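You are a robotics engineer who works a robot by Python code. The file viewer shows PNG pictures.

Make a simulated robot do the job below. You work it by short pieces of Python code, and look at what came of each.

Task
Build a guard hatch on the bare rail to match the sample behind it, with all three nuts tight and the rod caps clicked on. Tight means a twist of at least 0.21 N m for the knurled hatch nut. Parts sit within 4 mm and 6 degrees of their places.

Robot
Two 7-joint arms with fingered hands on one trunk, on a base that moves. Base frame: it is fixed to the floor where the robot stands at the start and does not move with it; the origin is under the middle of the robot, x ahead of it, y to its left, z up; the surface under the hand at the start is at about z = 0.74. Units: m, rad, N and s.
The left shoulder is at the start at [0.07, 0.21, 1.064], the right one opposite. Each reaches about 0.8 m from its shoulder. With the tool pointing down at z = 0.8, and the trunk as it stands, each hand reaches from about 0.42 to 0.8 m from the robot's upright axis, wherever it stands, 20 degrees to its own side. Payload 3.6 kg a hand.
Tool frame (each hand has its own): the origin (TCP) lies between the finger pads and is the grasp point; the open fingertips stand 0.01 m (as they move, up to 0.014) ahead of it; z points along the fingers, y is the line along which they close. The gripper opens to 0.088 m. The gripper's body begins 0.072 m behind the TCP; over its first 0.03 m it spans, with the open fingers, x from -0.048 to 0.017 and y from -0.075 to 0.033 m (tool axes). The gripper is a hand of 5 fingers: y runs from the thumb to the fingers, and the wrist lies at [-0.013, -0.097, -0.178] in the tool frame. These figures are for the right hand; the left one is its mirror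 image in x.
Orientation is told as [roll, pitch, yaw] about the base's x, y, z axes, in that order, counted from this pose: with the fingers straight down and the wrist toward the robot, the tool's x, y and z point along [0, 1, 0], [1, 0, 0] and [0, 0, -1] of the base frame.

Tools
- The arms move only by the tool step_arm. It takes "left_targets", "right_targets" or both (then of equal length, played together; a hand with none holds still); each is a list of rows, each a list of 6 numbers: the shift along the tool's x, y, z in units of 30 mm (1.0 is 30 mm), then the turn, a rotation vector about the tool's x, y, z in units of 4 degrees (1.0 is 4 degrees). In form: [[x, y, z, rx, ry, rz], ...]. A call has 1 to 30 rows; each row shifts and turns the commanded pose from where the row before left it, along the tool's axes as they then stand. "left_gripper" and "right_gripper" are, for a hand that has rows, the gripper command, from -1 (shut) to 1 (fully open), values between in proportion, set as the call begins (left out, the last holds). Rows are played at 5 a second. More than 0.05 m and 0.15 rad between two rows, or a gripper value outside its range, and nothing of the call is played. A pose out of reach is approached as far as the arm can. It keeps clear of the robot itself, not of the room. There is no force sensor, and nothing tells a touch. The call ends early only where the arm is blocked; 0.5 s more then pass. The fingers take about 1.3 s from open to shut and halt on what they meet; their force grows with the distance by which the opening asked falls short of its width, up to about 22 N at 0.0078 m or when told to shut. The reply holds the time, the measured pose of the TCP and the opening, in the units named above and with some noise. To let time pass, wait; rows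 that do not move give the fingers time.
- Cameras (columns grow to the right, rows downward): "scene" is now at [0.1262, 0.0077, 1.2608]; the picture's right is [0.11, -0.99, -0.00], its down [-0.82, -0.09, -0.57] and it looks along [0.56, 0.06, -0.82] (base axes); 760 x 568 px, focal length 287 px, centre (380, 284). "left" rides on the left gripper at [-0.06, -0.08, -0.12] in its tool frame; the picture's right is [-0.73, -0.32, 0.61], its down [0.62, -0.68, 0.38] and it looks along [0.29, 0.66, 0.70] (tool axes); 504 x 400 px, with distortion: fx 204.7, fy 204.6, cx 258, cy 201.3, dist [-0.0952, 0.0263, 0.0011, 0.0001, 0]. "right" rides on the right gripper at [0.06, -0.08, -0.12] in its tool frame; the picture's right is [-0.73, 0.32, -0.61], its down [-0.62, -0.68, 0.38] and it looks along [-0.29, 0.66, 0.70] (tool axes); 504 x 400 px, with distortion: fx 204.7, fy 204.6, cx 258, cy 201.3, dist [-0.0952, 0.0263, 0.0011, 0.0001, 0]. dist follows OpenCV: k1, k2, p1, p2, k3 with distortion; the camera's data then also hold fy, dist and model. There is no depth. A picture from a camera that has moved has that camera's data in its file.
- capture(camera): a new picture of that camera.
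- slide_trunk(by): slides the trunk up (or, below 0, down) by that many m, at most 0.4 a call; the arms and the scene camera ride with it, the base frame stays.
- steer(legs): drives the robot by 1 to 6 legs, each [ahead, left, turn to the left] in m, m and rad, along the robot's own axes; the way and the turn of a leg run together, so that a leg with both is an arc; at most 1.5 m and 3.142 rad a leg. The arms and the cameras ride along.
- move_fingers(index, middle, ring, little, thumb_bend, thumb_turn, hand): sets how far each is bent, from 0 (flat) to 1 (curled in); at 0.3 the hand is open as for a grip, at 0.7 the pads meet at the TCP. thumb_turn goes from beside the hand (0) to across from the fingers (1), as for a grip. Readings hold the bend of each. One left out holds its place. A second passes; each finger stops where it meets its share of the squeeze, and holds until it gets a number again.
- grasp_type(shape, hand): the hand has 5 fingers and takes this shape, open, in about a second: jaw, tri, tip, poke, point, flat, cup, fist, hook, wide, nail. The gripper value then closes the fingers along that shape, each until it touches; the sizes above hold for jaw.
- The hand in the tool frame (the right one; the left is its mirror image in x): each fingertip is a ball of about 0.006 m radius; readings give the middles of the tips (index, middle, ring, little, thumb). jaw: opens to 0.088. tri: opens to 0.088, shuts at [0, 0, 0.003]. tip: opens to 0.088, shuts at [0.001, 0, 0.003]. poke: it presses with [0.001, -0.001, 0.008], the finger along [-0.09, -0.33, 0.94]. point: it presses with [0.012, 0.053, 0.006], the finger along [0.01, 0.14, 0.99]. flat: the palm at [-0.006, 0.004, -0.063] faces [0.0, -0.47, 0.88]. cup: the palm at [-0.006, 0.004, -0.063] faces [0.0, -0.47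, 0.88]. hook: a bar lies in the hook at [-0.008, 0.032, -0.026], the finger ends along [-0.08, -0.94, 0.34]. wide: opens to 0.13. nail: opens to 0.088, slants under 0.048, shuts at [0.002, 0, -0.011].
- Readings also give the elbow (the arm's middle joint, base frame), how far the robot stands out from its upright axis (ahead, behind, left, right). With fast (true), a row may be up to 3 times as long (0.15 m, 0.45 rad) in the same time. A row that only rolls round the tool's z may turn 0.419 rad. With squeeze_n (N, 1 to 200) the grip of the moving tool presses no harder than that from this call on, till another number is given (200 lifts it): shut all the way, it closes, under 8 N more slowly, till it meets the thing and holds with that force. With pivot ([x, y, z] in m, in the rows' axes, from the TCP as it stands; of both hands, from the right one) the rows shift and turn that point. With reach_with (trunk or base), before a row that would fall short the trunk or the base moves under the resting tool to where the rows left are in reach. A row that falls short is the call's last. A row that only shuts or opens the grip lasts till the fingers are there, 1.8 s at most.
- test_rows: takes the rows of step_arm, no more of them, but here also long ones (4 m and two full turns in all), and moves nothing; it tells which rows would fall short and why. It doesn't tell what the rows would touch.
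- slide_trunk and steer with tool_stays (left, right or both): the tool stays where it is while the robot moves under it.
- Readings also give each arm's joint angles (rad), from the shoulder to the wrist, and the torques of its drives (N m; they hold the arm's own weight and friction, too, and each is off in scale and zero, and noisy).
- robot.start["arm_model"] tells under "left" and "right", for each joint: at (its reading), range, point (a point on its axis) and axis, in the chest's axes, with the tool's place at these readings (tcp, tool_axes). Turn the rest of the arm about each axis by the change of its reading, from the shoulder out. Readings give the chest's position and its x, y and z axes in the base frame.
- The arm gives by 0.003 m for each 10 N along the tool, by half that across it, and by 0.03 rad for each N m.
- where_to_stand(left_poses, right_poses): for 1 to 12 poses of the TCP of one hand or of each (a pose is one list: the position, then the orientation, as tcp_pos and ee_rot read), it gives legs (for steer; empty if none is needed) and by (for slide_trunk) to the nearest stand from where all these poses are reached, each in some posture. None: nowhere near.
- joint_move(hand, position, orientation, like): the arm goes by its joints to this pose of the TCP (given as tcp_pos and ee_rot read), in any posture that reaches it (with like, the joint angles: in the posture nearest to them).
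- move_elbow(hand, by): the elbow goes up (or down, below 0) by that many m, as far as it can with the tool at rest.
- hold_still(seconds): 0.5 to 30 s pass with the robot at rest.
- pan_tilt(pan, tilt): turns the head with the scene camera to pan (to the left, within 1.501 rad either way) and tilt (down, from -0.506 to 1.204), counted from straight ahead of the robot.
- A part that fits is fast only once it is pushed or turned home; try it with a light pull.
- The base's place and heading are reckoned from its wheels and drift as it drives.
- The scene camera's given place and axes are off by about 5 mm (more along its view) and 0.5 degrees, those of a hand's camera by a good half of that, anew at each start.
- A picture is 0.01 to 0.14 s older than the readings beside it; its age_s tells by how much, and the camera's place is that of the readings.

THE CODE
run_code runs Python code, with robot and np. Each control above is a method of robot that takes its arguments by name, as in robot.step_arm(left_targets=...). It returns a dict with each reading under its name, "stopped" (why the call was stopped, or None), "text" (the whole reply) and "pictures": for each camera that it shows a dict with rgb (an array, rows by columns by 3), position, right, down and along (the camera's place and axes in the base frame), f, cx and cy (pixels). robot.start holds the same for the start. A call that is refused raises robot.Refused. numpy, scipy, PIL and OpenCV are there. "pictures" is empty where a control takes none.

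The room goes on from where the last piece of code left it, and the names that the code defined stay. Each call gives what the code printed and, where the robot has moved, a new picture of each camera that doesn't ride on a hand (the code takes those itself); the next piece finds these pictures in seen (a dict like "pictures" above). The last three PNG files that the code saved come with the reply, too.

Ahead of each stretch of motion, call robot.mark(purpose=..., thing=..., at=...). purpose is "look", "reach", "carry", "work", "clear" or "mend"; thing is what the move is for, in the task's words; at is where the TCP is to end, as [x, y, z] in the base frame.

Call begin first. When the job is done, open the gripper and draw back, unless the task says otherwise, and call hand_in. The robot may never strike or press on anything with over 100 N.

Request:
begin()

```text
The code runs in /workdir/runs/start0.
time_s: 0.0
left_tcp_pos: [0.5381, 0.2229, 1.2392]
left_ee_rot: [0.0, 0.0, 0.0]
left_width: 0.0878
left_shape: jaw
left_bend: [0.3, 0.3, 0.3, 0.3, 0.3, 0.97]
left_fingertips: [[-0.0048, 0.0494, 0.0024], [0.0093, 0.0503, 0.0025], [0.023, 0.05, 0.0002], [0.0367, 0.0481, -0.0155], [-0.0003, -0.0504, 0.0011]]
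left_joint angles: [-0.449, 2.557, 0.937, 1.3, 2.053, -1.361, 0.538]
left_joint torques: [9.97, 3.63, 3.84, -3.99, -0.22, 0.44, 0.07]
left_elbow: [0.2016, 0.3599, 1.2975]
right_tcp_pos: [0.4998, -0.2709, 1.2617]
right_ee_rot: [0.0, 0.0, 0.0]
right_width: 0.0874
right_shape: jaw
right_bend: [0.3, 0.3, 0.3, 0.3, 0.3, 0.97]
right_fingertips: [[0.0053, 0.0497, 0.002], [-0.009, 0.0497, 0.0028], [-0.0229, 0.0498, -0.0004], [-0.0362, 0.0473, -0.0158], [0.0006, -0.0501, 0.0015]]
right_joint angles: [-0.262, 2.503, 0.759, 1.333, 2.173, -1.374, 0.415]
right_joint torques: [11.59, 6.25, 5.52, -2.19, -0.22, 0.73, -0.01]
right_elbow: [0.154, -0.3753, 1.3089]
trunk travel left (down, up): [-0.6, 0.34]
robot x, y, heading: [0.0, 0.0007, -0.002]
stands out: [0.602, 0.267, 0.438, 0.454]
chest position: [0.0024, 0.0002, 1.0628]
chest axes: [[1.0, 0.0, -0.0023], [0.0, 1.0, 0.0001], [0.0023, -0.0001, 1.0]]
head pan, tilt: [0.106, 0.967]
at 0 s; pictures: scene
```

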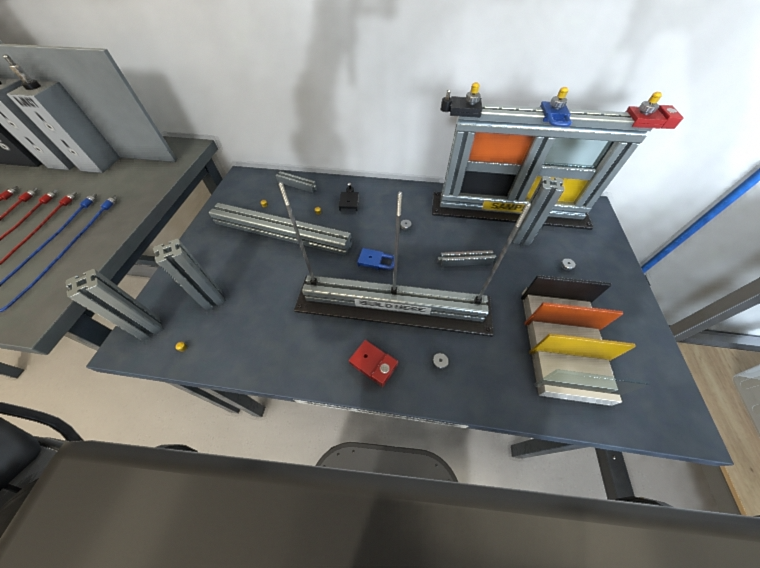

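```python
import numpy as np, cv2
from PIL import Image
print(robot.start.keys())
print(robot.start['text'])
P=robot.start['pictures']['scene']
for k,v in P.items():
    if k!='rgb': print(k,v)
def save(rgb,name,box=None,s=1):
    im=Image.fromarray(rgb)
    if box: im=im.crop(box)
    im=im.resize((int(im.width*s),int(im.height*s)),Image.LANCZOS)
    im.save(name)
save(P['rgb'],'a.png',(420,70,700,260),5)
save(P['rgb'],'b.png',(180,150,520,410),4)
print(robot.start['arm_model'])
```

```text
dict_keys(['stopped', 'text', 'time_s', 'left_tcp_pos', 'left_ee_rot', 'left_width', 'left_shape', 'left_bend', 'left_fingertips', 'left_joint angles', 'left_joint torques', 'left_elbow', 'right_tcp_pos', 'right_ee_rot', 'right_width', 'right_shape', 'right_bend', 'right_fingertips', 'right_joint angles', 'right_joint torques', 'right_elbow', 'trunk travel left (down, up)', 'robot x, y, heading', 'stands out', 'chest position', 'chest axes', 'head pan, tilt', 'pictures', 'arm_model'])
time_s: 0.0
left_tcp_pos: [0.5381, 0.2229, 1.2392]
left_ee_rot: [0.0, 0.0, 0.0]
left_width: 0.0878
left_shape: jaw
left_bend: [0.3, 0.3, 0.3, 0.3, 0.3, 0.97]
left_fingertips: [[-0.0048, 0.0494, 0.0024], [0.0093, 0.0503, 0.0025], [0.023, 0.05, 0.0002], [0.0367, 0.0481, -0.0155], [-0.0003, -0.0504, 0.0011]]
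left_joint angles: [-0.449, 2.557, 0.937, 1.3, 2.053, -1.361, 0.538]
left_joint torques: [9.97, 3.63, 3.84, -3.99, -0.22, 0.44, 0.07]
left_elbow: [0.2016, 0.3599, 1.2975]
right_tcp_pos: [0.4998, -0.2709, 1.2617]
right_ee_rot: [0.0, 0.0, 0.0]
right_width: 0.0874
right_shape: jaw
right_bend: [0.3, 0.3, 0.3, 0.3, 0.3, 0.97]
right_fingertips: [[0.0053, 0.0497, 0.002], [-0.009, 0.0497, 0.0028], [-0.0229, 0.0498, -0.0004], [-0.0362, 0.0473, -0.0158], [0.0006, -0.0501, 0.0015]]
right_joint angles: [-0.262, 2.503, 0.759, 1.333, 2.173, -1.374, 0.415]
right_joint torques: [11.59, 6.25, 5.52, -2.19, -0.22, 0.73, -0.01]
right_elbow: [0.154, -0.3753, 1.3089]
trunk travel left (down, up): [-0.6, 0.34]
robot x, y, heading: [0.0, 0.0007, -0.002]
stands out: [0.602, 0.267, 0.438, 0.454]
chest position: [0.0024, 0.0002, 1.0628]
chest axes: [[1.0, 0.0, -0.0023], [0.0, 1.0, 0.0001], [0.0023, -0.0001, 1.0]]
head pan, tilt: [0.106, 0.967]
position [0.1262 0.0077 1.2608]
right [ 1.069e-01 -9.943e-01 -4.000e-04]
down [-0.8197 -0.0879 -0.566 ]
along [ 0.5627  0.0608 -0.8244]
f 287.3
cx 380.0
cy 284.0
age_s 0.022
{'left': {'at': [-0.44838, 2.55761, 0.93794, 1.29975, 2.05338, -1.36066, 0.53791], 'range': [[-1.15192, 2.96706], [-0.40143, 2.56563], [-2.56563, 2.56563], [0.03491, 2.51327], [-2.86234, 2.86234], [-1.41372, 1.41372], [-3.00197, 3.00197]], 'point': [[0.0676, 0.1425, 0.0003], [0.0676, 0.2104, 0.0003], [0.1007, 0.2612, 0.0695], [0.1991, 0.36, 0.2354], [0.2776, 0.3341, 0.2872], [0.4351, 0.235, 0.355], [0.4684, 0.235, 0.3112]], 'axis': [[0.0, -1.0, 0.0001], [0.9022, -0.0001, -0.4314], [-0.3599, -0.5515, -0.7526], [0.5867, 0.4934, -0.6421], [-0.7953, 0.5005, -0.3421], [-0.4074, -0.8591, -0.3097], [-0.6049, -0.0002, 0.7963]], 'slides': [False, False, False, False, False, False, False], 'tcp':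 [0.5327, 0.2224, 0.1776], 'tool_axes': [[-0.0006, 1.0, -0.0002], [1.0, 0.0006, 0.0039], [0.0039, -0.0002, -1.0]]}, 'right': {'at': [-0.26215, 2.50228, 0.75852, 1.33343, 2.17206, -1.37392, 0.41609], 'range': [[-1.15192, 2.96706], [-0.40143, 2.56563], [-2.56563, 2.56563], [0.03491, 2.51327], [-2.86234, 2.86234], [-1.41372, 1.41372], [-3.00197, 3.00197]], 'point': [[0.0676, -0.1422, 0.0003], [0.0676, -0.2102, 0.0003], [0.0865, -0.265, 0.0717], [0.1543, -0.3771, 0.2444], [0.2322, -0.3608, 0.3009], [0.3971, -0.2823, 0.3775], [0.4303, -0.2823, 0.3337]], 'axis': [[0.0, -1.0, 0.0001], [-0.9664, 0.0, 0.2569], [0.2061, -0.5965, 0.7757], [-0.5536, 0.5826, 0.5951], [0.8327, 0.3964, 0.3866], [0.322, -0.9147, 0.2443], [0.6046, 0.0001, -0.7965]], 'slides': [False, False, False, False, False, False, False], 'tcp': [0.4946, -0.2697, 0.2], 'tool_axes': [[-0.0001, 1.0, 0.0], [1.0, 0.0001, 0.0035], [0.0035, 0.0, -1.0]]}}
at 0 s; pictures: a.png, b.png
```

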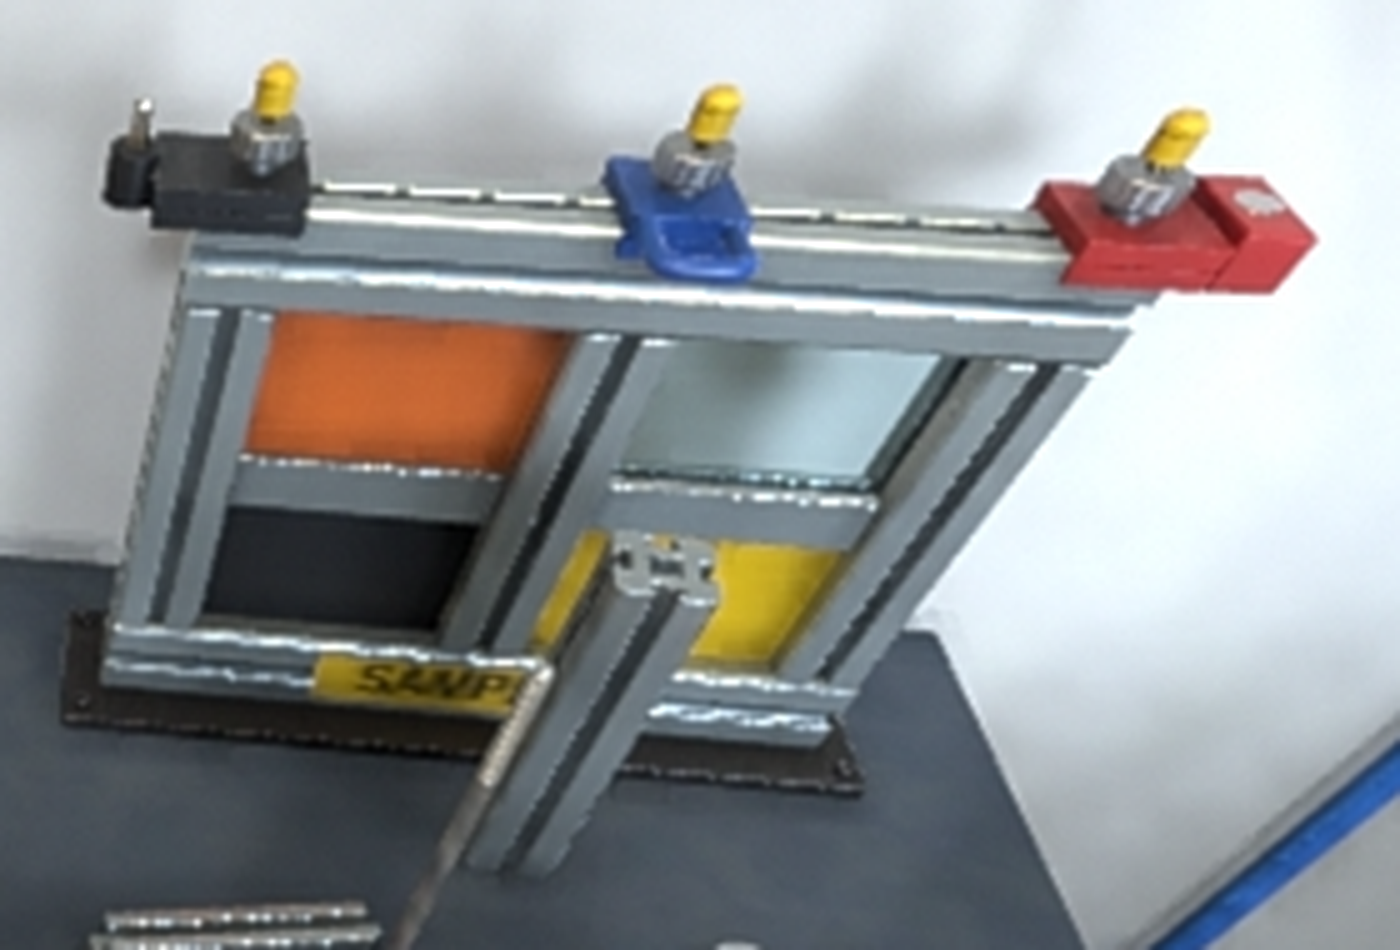

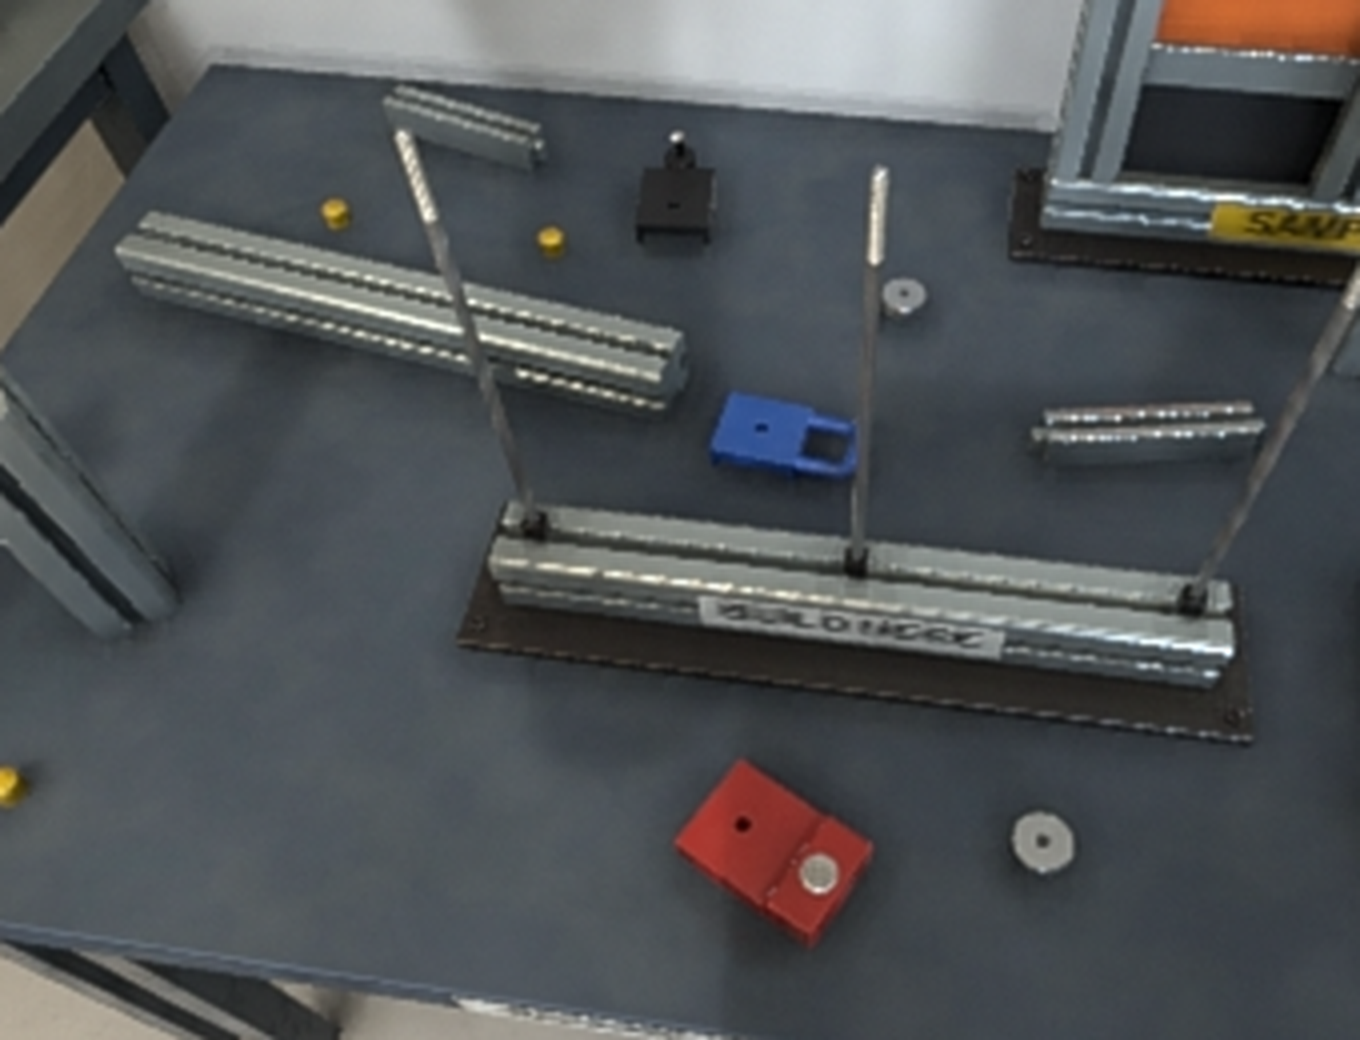

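```python
L0=robot.capture(camera='left'); R0=robot.capture(camera='right')
print(L0['text']); 
PL=L0['pictures']['left']; PR=R0['pictures']['right']
for p in (PL,PR):
    print({k:v for k,v in p.items() if k!='rgb'})
save(PL['rgb'],'a.png',None,2.5); save(PR['rgb'],'b.png',None,2.5)
save(P['rgb'],'c.png',(490,230,680,420),6)
```

```text
taken
{'position': array([0.4589, 0.1628, 1.3583]), 'right': array([-0.323 , -0.7264, -0.6067]), 'down': array([-0.6822,  0.623 , -0.3828]), 'along': array([ 0.656 ,  0.2903, -0.6967]), 'f': 204.7, 'cx': 258.0, 'cy': 201.3, 'fy': 204.6, 'dist': array([-0.0952,  0.0263,  0.0011,  0.0001,  0.    ]), 'model': 'radial', 'age_s': 0.04}
{'position': array([ 0.4212, -0.2097,  1.3837]), 'right': array([ 0.3237, -0.726 ,  0.6067]), 'down': array([-0.6817, -0.6236, -0.3826]), 'along': array([ 0.6561, -0.2897, -0.6967]), 'f': 204.7, 'cx': 258.0, 'cy': 201.3, 'fy': 204.6, 'dist': array([-0.0952,  0.0263,  0.0011,  0.0001,  0.    ]), 'model': 'radial', 'age_s': 0.035}
at 0 s; pictures: a.png, b.png, c.png
```

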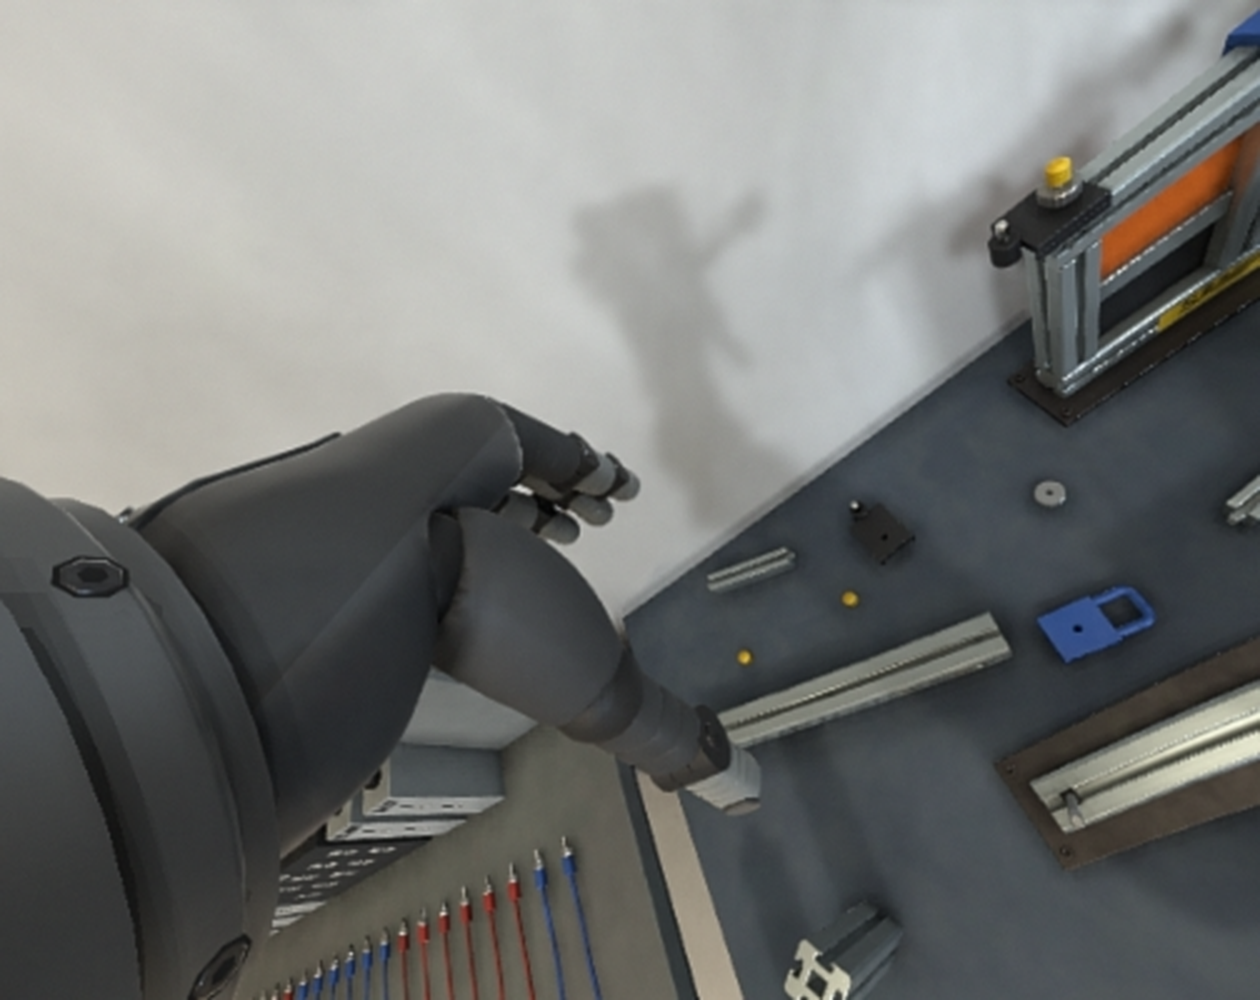

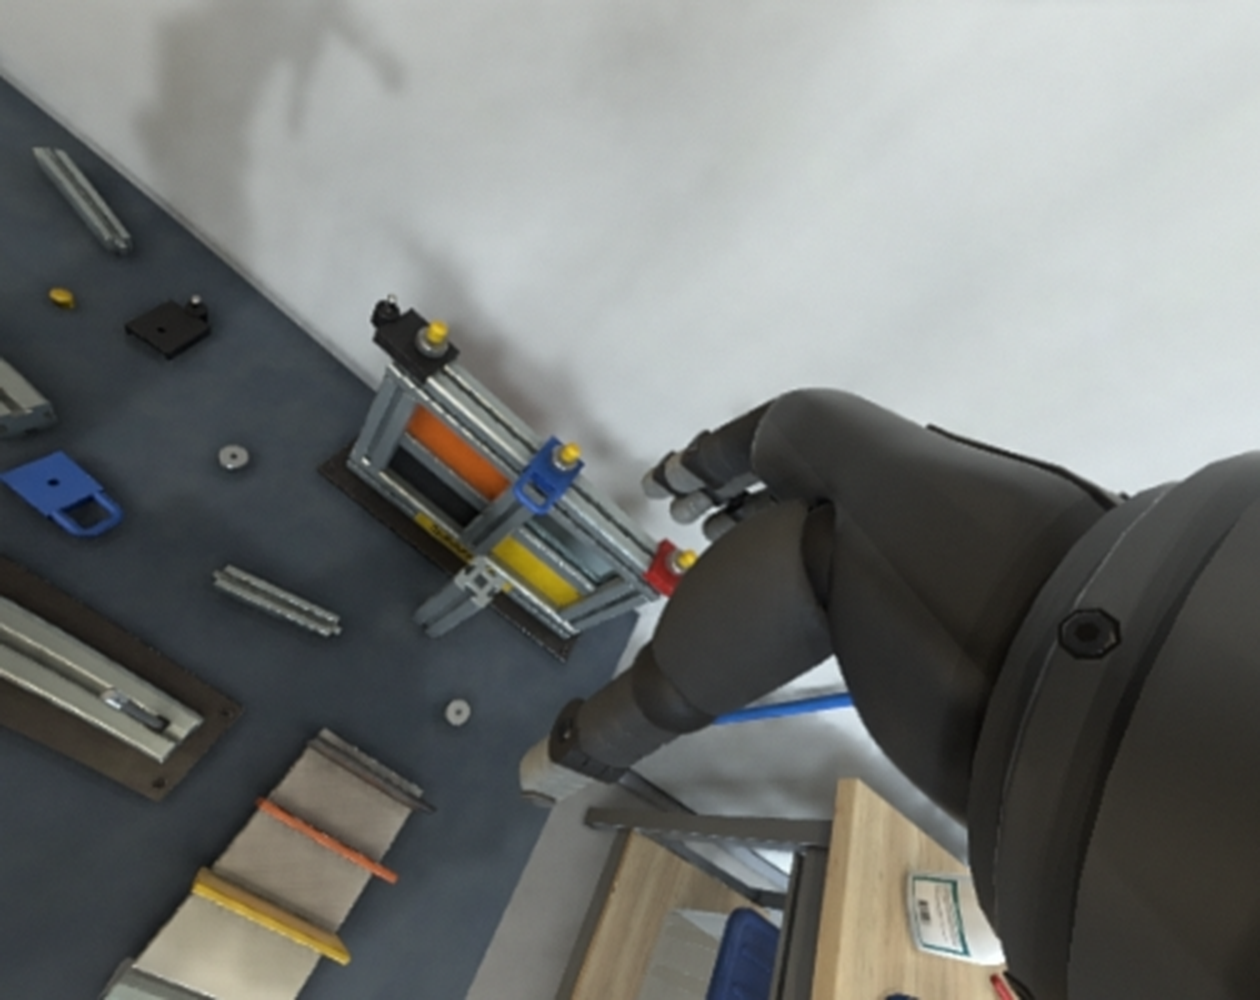

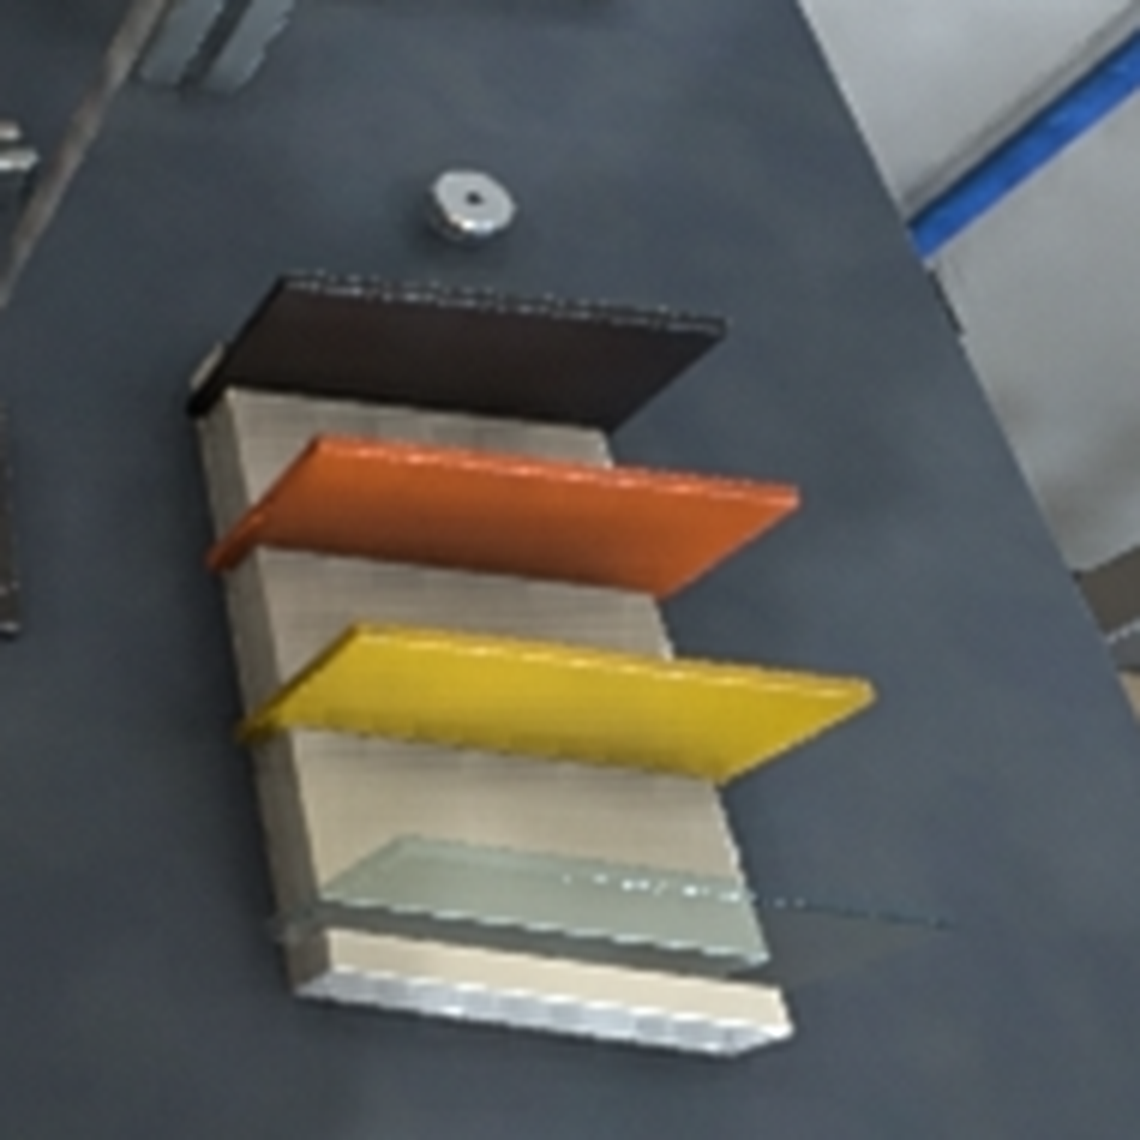

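```python
from scipy.spatial.transform import Rotation as Rot
from PIL import ImageDraw
np.set_printoptions(precision=4,suppress=True,linewidth=160)
def KD(p):
    K=np.array([[p['f'],0,p['cx']],[0,p.get('fy',p['f']),p['cy']],[0,0,1.]])
    return K,np.array(p.get('dist',np.zeros(5)),float)
def CR(p):
    M=np.stack([p['right'],p['down'],p['along']],1).astype(float)
    U,_,V=np.linalg.svd(M); return U@V
def ray(p,u,v):
    K,D=KD(p)
    x=cv2.undistortPointsIter(np.array([[[u,v]]],float),K,D,None,None,(3,50,1e-9))[0,0]
    d=CR(p)@np.array([x[0],x[1],1.]); return np.array(p['position'],float),d/np.linalg.norm(d)
def onz(p,u,v,z):
    o,d=ray(p,u,v); return o+d*(z-o[2])/d[2]
def onplane(p,u,v,pt,n):
    o,d=ray(p,u,v); return o+d*((np.array(pt)-o)@n)/(d@n)
def proj(p,X):
    X=np.atleast_2d(X).astype(float); K,D=KD(p)
    c=(X-p['position'])@CR(p)
    x=c[:,0]/c[:,2]; y=c[:,1]/c[:,2]; r2=x*x+y*y
    k=1+D[0]*r2+D[1]*r2*r2+D[4]*r2**3
    xd=x*k+2*D[2]*x*y+D[3]*(r2+2*x*x); yd=y*k+D[2]*(r2+2*y*y)+2*D[3]*x*y
    return np.stack([K[0,0]*xd+K[0,2],K[1,1]*yd+K[1,2]],1)
def tri(obs):
    A=np.zeros((3,3));b=np.zeros(3);rs=[]
    for p,u,v in obs:
        o,d=ray(p,u,v);M=np.eye(3)-np.outer(d,d);A+=M;b+=M@o;rs.append((o,M))
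    X=np.linalg.solve(A,b); return X,np.array([np.linalg.norm(M@(X-o)) for o,M in rs])
def cap(cam,n=4):
    ps=[robot.capture(camera=cam)['pictures'][cam] for i in range(n)]
    p=dict(ps[-1]); p['rgb']=np.clip(np.mean([q['rgb'].astype(float) for q in ps],0)+.5,0,255).astype(np.uint8)
    for k in ('position','right','down','along'): p[k]=np.mean([q[k] for q in ps],0)
    return p
def zoom(p,name,box,s=None,pts=None,lines=None,gamma=1.0,grid=True):
    x0,y0,x1,y1=[int(round(b)) for b in box]
    if s is None: s=max(1,int(min(1200/(x1-x0),1000/(y1-y0))))
    rgb=p['rgb']
    if gamma!=1: rgb=(255*(rgb/255.)**gamma).astype(np.uint8)
    im=Image.fromarray(rgb).crop((x0,y0,x1,y1)).resize(((x1-x0)*s,(y1-y0)*s),Image.BICUBIC)
    d=ImageDraw.Draw(im)
    f=lambda u,v:((u-x0+.5)*s,(v-y0+.5)*s)
    if grid:
        st=10 if s>=5 else 20 if s>=3 else 50
        for u in range((x0//st+1)*st,x1,st):
            X=f(u,0)[0]; d.line([(X,0),(X,8)],fill=(255,255,0)); d.text((X-8,10),str(u),fill=(255,255,0))
        for v in range((y0//st+1)*st,y1,st):
            Y=f(0,v)[1]; d.line([(0,Y),(8,Y)],fill=(255,255,0)); d.text((10,Y-5),str(v),fill=(255,255,0))
    if pts is not None:
        for u,v in proj(p,pts):
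            X,Y=f(u,v); d.ellipse([X-2,Y-2,X+2,Y+2],outline=(255,0,255))
    if lines is not None:
        for l in lines:
            q=proj(p,l); d.line([f(*a) for a in q],fill=(0,255,0),width=1)
    im.save(name); return s
S0=cap('scene',8); PL=cap('left',8); PR=cap('right',8)
print(zoom(S0,'a.png',(55,220,245,380)))
print(zoom(S0,'b.png',(195,160,425,290)))
print(zoom(S0,'c.png',(280,270,510,400)))
```

```text
6
5
5
at 0 s; pictures: a.png, b.png, c.png
```

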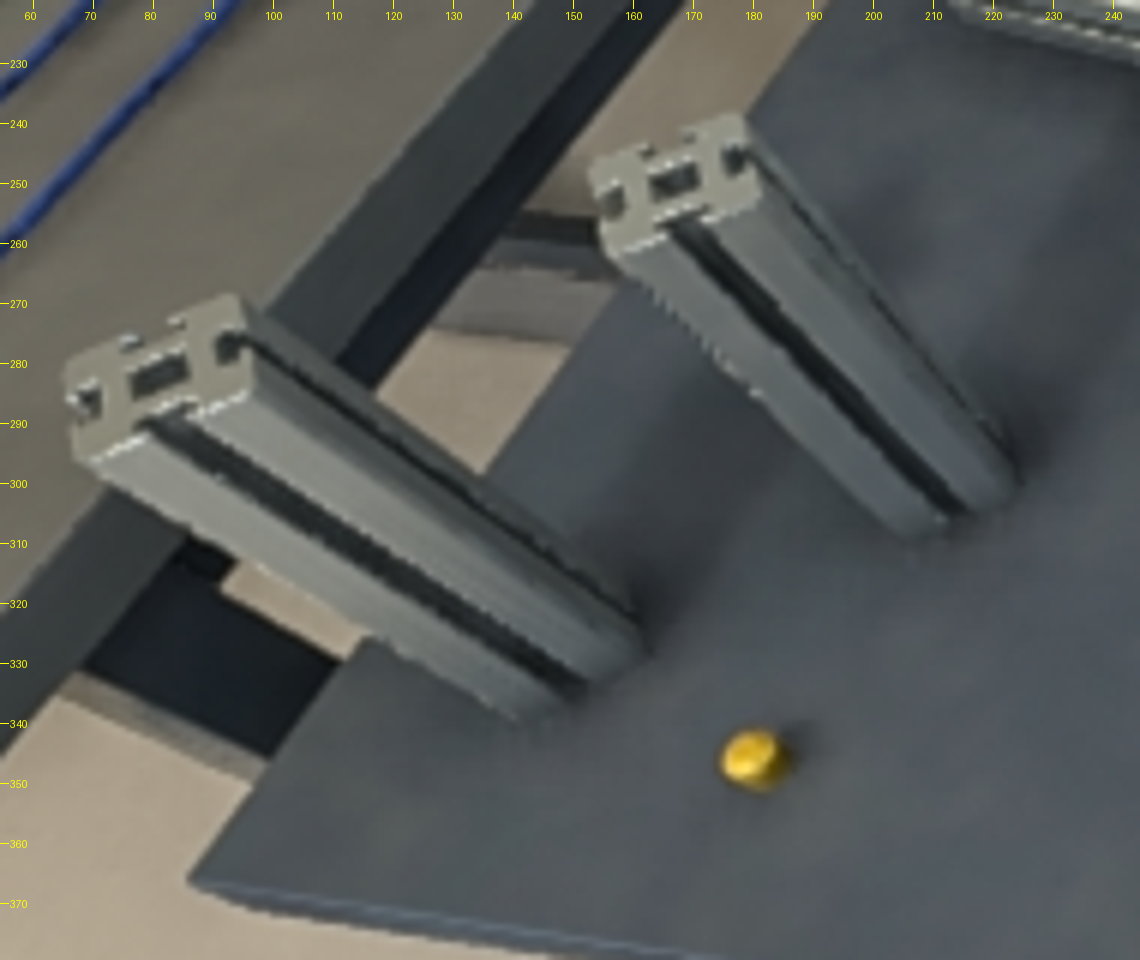

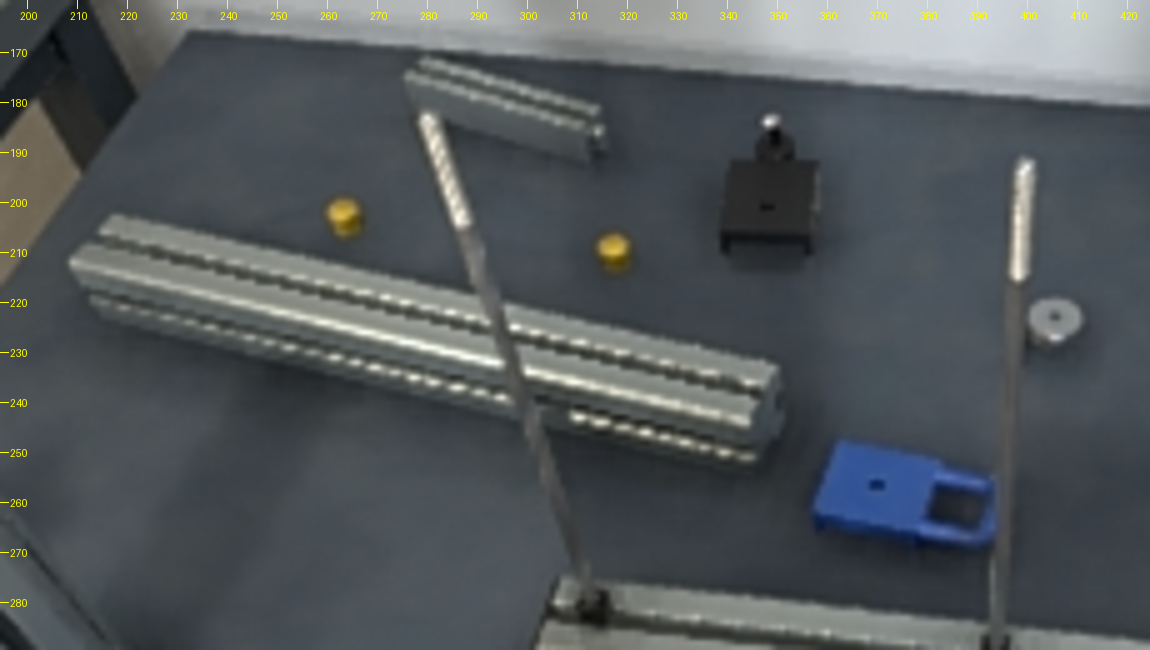

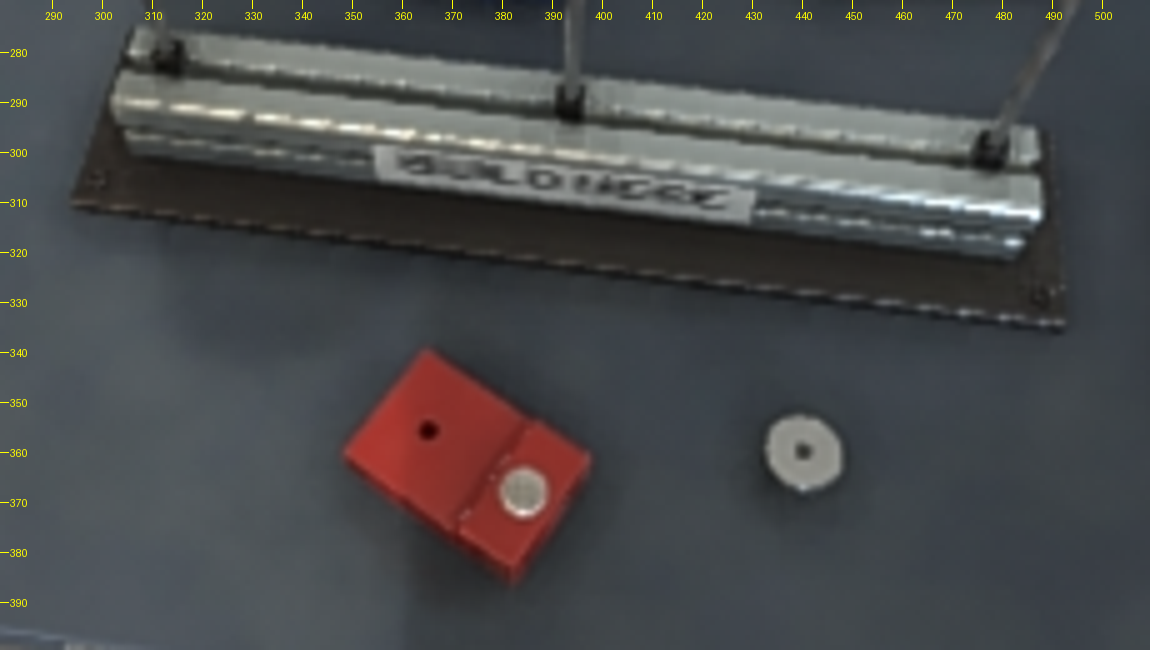

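```python
print(zoom(PL,'a.png',(260,170,504,400)))
print(zoom(PR,'b.png',(0,40,200,240)))
print(zoom(PR,'c.png',(0,200,230,400)))
```

```text
4
5
5
at 0 s; pictures: a.png, b.png, c.png
```

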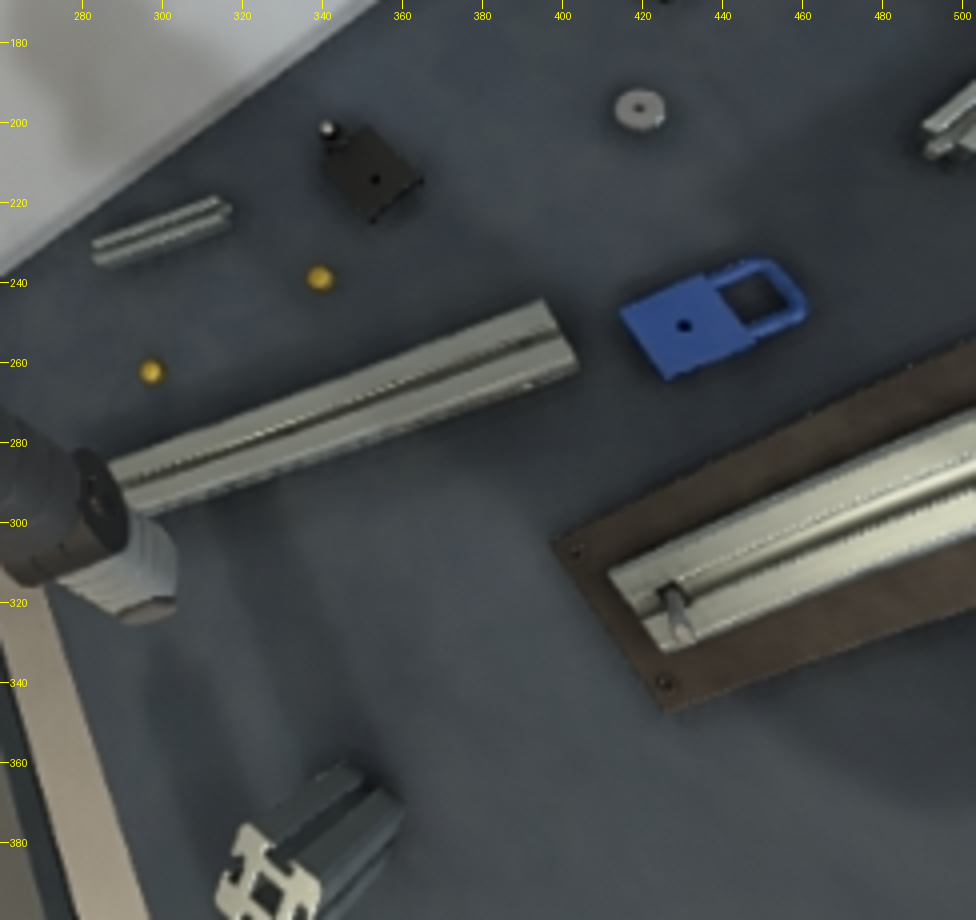

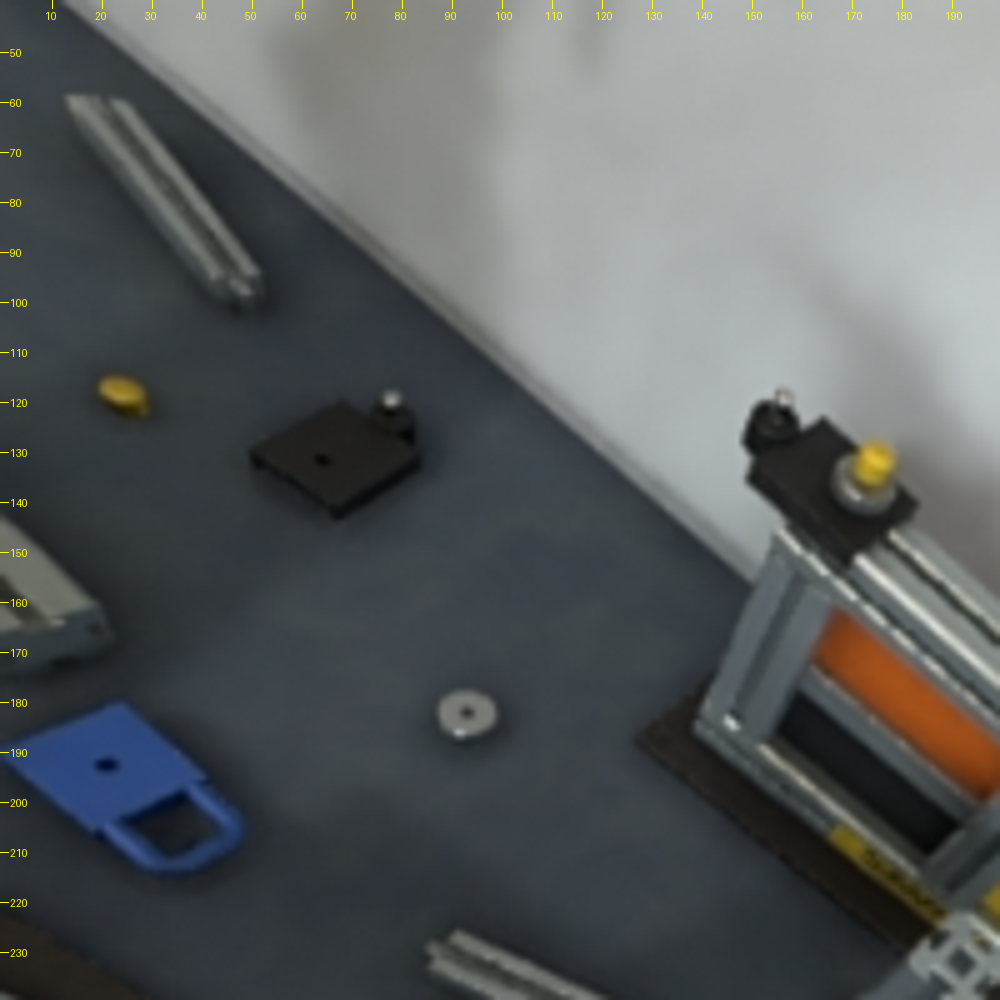

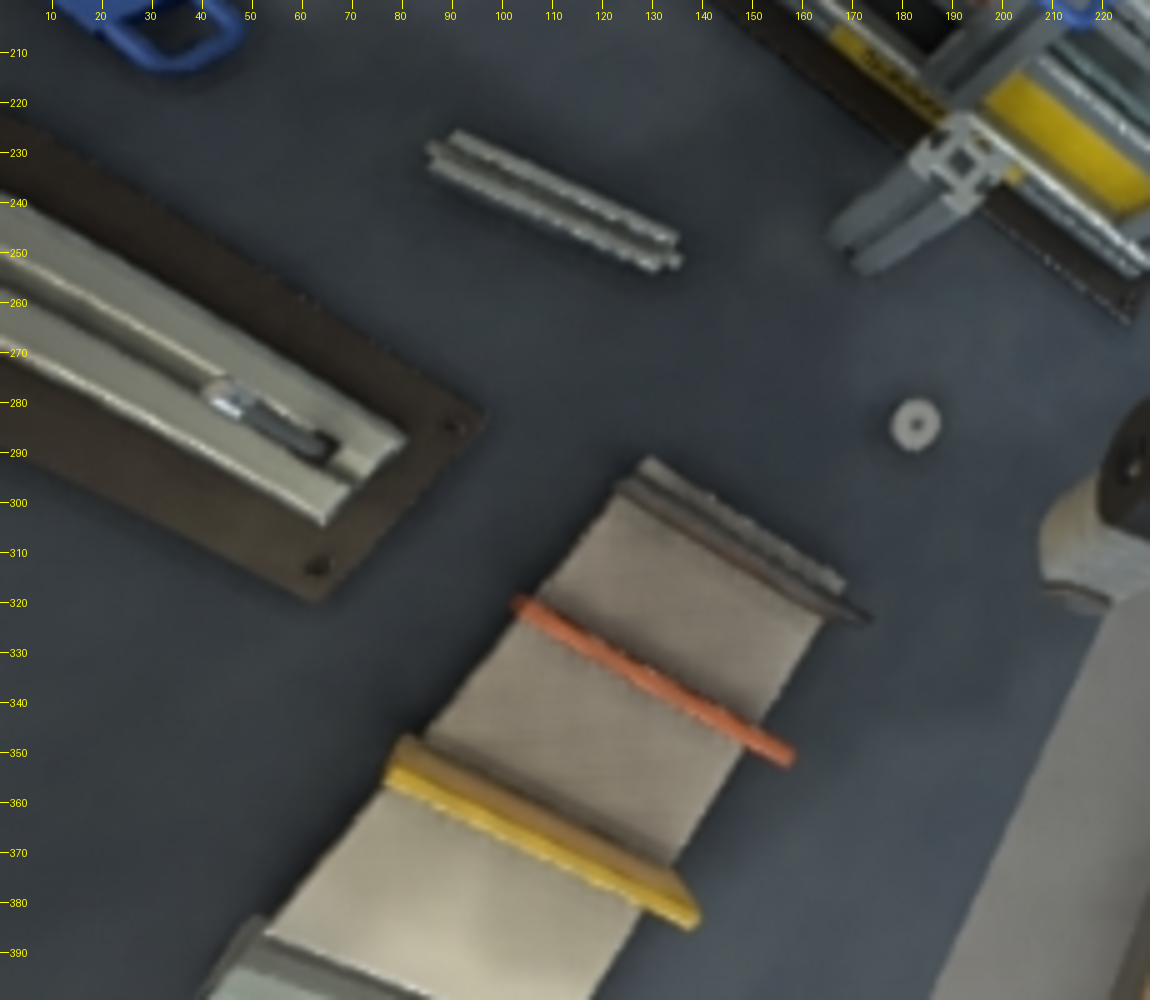

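```python
obs={
'nutA':[(S0,405.5,222.9),(PL,419.25,196.5),(PR,92.9,182.1)],
'blue':[(S0,369.9,256.5),(PL,430.5,251),(PR,20.9,192.5)],
'black':[(S0,348.1,200.9),(PL,353.25,214.5),(PR,64.1,131.5)],
'pin':[(S0,348.7,183.7),(PL,341.25,201.5),(PR,77.9,119.3)],
'nutB':[(S0,568.5,262.5),(PR,182.9,284.5)],
'post3':[(S0,552.5,182.9),(PR,191.9,231.9)],
'post2':[(S0,166.8,249.2),(PL,326.25,392.5)],
'rodL':[(S0,280.5,183.1),(PL,429.75,327.5)],
'rodR':[(S0,527.7,203.9),(PR,43.9,277.9)],
'scrL':[(S0,299.3,305.1),(PL,426,340.25)],
'scrR':[(S0,487.5,328.5),(PR,63.1,312.9)],
'rodLb':[(S0,313.2,281),(PL,427.8,318.3)],
'rodRb':[(S0,477.5,299.3),(PR,63.3,288.5)],
'cap1':[(S0,317.1,208.8),(PL,339.3,238.8),(PR,23.5,117.7)],
'cap2':[(S0,263,201.8),(PL,297.1,262.3)],
'scapL':[(S0,475,85),(PL,423,66),(PR,174.5,131)],
}
for k,o in obs.items(): print(k,*tri(o))
print(zoom(PR,'a.png',(120,100,300,280)))
print(zoom(PL,'b.png',(380,0,504,180)))
```

```text
nutA [ 0.6602 -0.0007  0.7587] [0.0024 0.0032 0.0012]
blue [0.5422 0.0745 0.7599] [0.0015 0.0022 0.0007]
black [0.7298 0.1565 0.7559] [0.0019 0.0028 0.001 ]
pin [0.7775 0.1599 0.7745] [0.0032 0.0039 0.0015]
nutB [ 0.565  -0.3653  0.7648] [0.0025 0.0025]
post3 [ 0.6477 -0.2822  0.9035] [0.0018 0.0018]
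post2 [0.4067 0.3962 0.8972] [0.0007 0.0007]
rodL [0.4379 0.1738 1.0214] [0.0009 0.0009]
rodR [ 0.424  -0.143   1.0257] [0.0008 0.0008]
scrL [0.4053 0.204  0.7498] [0.0006 0.0006]
scrR [ 0.3881 -0.1716  0.7582] [0.0004 0.0004]
rodLb [0.4377 0.1731 0.7951] [0.0015 0.0015]
rodRb [ 0.4243 -0.1431  0.8022] [0.0002 0.0002]
cap1 [0.695  0.2327 0.7523] [0.0024 0.0032 0.0008]
cap2 [0.7142 0.3879 0.7448] [0.0023 0.0023]
scapL [ 0.7533 -0.1067  1.03  ] [0.0035 0.0038 0.0016]
5
5
at 0 s; pictures: a.png, b.png
```

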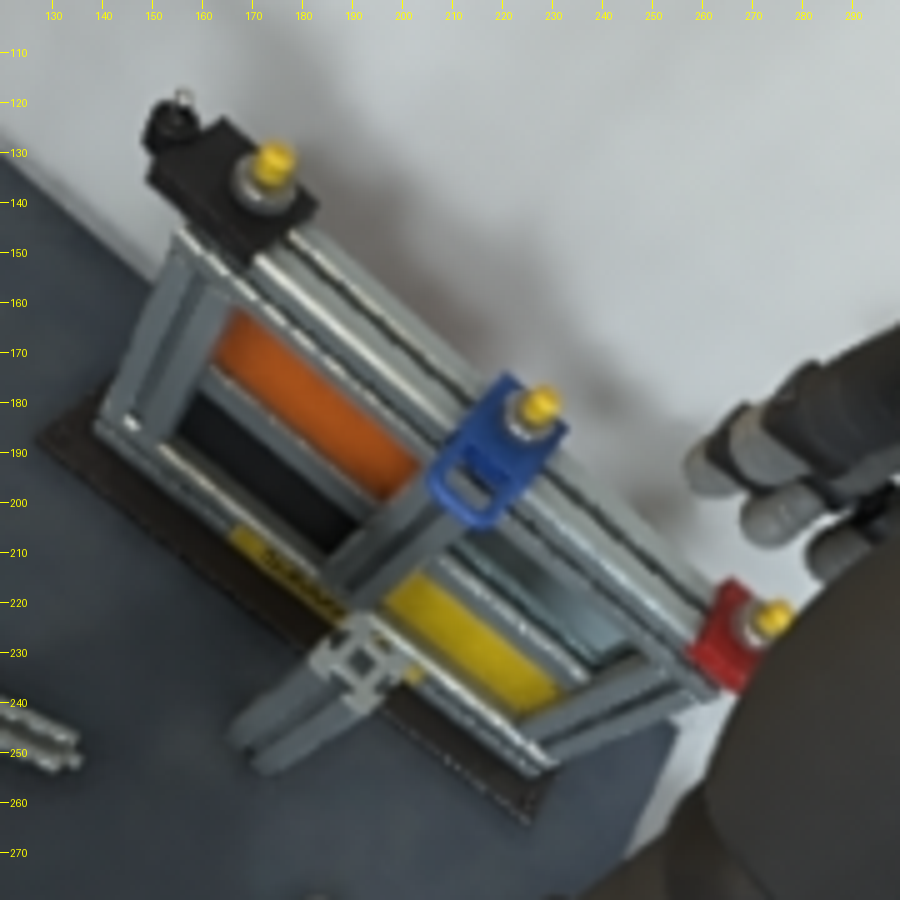

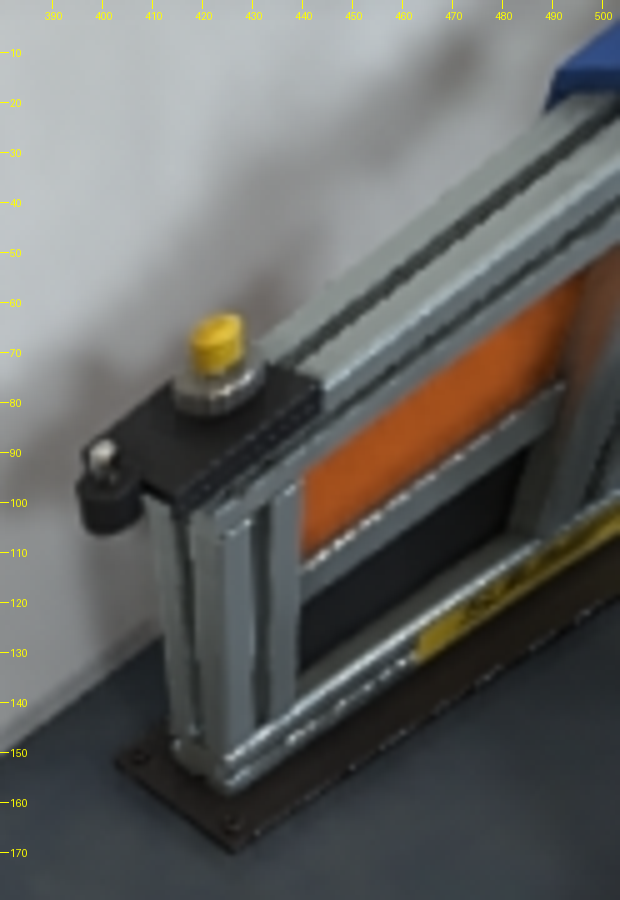

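```python
import time
def rectimg(p,c,half,res,e1=(0,-1,0),e2=(-1,0,0),gamma=1.0):
    # plane through c; picture right = e1, picture down = e2
    hx,hy=(half,half) if np.isscalar(half) else half
    nx=int(2*hx/res); ny=int(2*hy/res)
    a=(np.arange(nx)+.5)*res-hx; b=(np.arange(ny)+.5)*res-hy
    A,B=np.meshgrid(a,b); X=np.array(c)+A[...,None]*np.array(e1,float)+B[...,None]*np.array(e2,float)
    Xf=X.reshape(-1,3); uv=proj(p,Xf).astype(np.float32)
    cc=(Xf-p['position'])@CR(p); bad=(cc[:,2]<0.01)|((cc[:,0]**2+cc[:,1]**2)>4.5*cc[:,2]**2); uv[bad]=-100
    im=cv2.remap(p['rgb'],uv[:,0].reshape(ny,nx),uv[:,1].reshape(ny,nx),cv2.INTER_CUBIC)
    if gamma!=1: im=(255*(im/255.)**gamma).astype(np.uint8)
    return im
def top(p,c,half,res=None,step=0.01,lines=None,gamma=0.8,size=560,pts=None):
    hx,hy=(half,half) if np.isscalar(half) else half
    res=res or 2*max(hx,hy)/size
    im=Image.fromarray(rectimg(p,c,(hx,hy),res,gamma=gamma)); d=ImageDraw.Draw(im)
    f=lambda X:((c[1]-X[1]+hx)/res-.5,(c[0]-X[0]+hy)/res-.5)
    ys=np.arange(np.ceil((c[1]-hx)/step),np.floor((c[1]+hx)/step)+1)*step
    xs=np.arange(np.ceil((c[0]-hy)/step),np.floor((c[0]+hy)/step)+1)*step
    for y in ys:
        u=f((0,y))[0]; d.text((u-10,2),'%d'%round(y*1000),fill=(255,255,0))
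        for x in xs:
            v=f((x,y))[1]; d.line([(u-1,v),(u+1,v)],fill=(0,255,255)); d.line([(u,v-1),(u,v+1)],fill=(0,255,255))
    for x in xs: d.text((2,f((x,0))[1]-5),'%d'%round(x*1000),fill=(255,255,0))
    if lines is not None:
        for l in lines: d.line([f(a) for a in l],fill=(0,255,0))
    if pts is not None:
        for a in pts:
            u,v=f(a); d.ellipse([u-2,v-2,u+2,v+2],outline=(255,0,255))
    return im
def sheet(ims,name,cols=2):
    w=max(i.width for i in ims)+4;h=max(i.height for i in ims)+4;rows=(len(ims)+cols-1)//cols
    S=Image.new('RGB',(w*min(cols,len(ims)),h*rows))
    for k,i in enumerate(ims): S.paste(i,((k%cols)*w,(k//cols)*h))
    S.save(name)
top(S0,(0.55,0.03,0.745),(0.55,0.35),size=1400,step=0.05).save('a.png')
sheet([top(S0,(0.315,0.41,0.90),0.04),top(S0,(0.407,0.396,0.90),0.04),top(S0,(0.648,-0.282,0.90),0.04),top(PR,(0.648,-0.282,0.90),0.04)],'b.png')
```

```text
at 0 s; pictures: a.png, b.png
```

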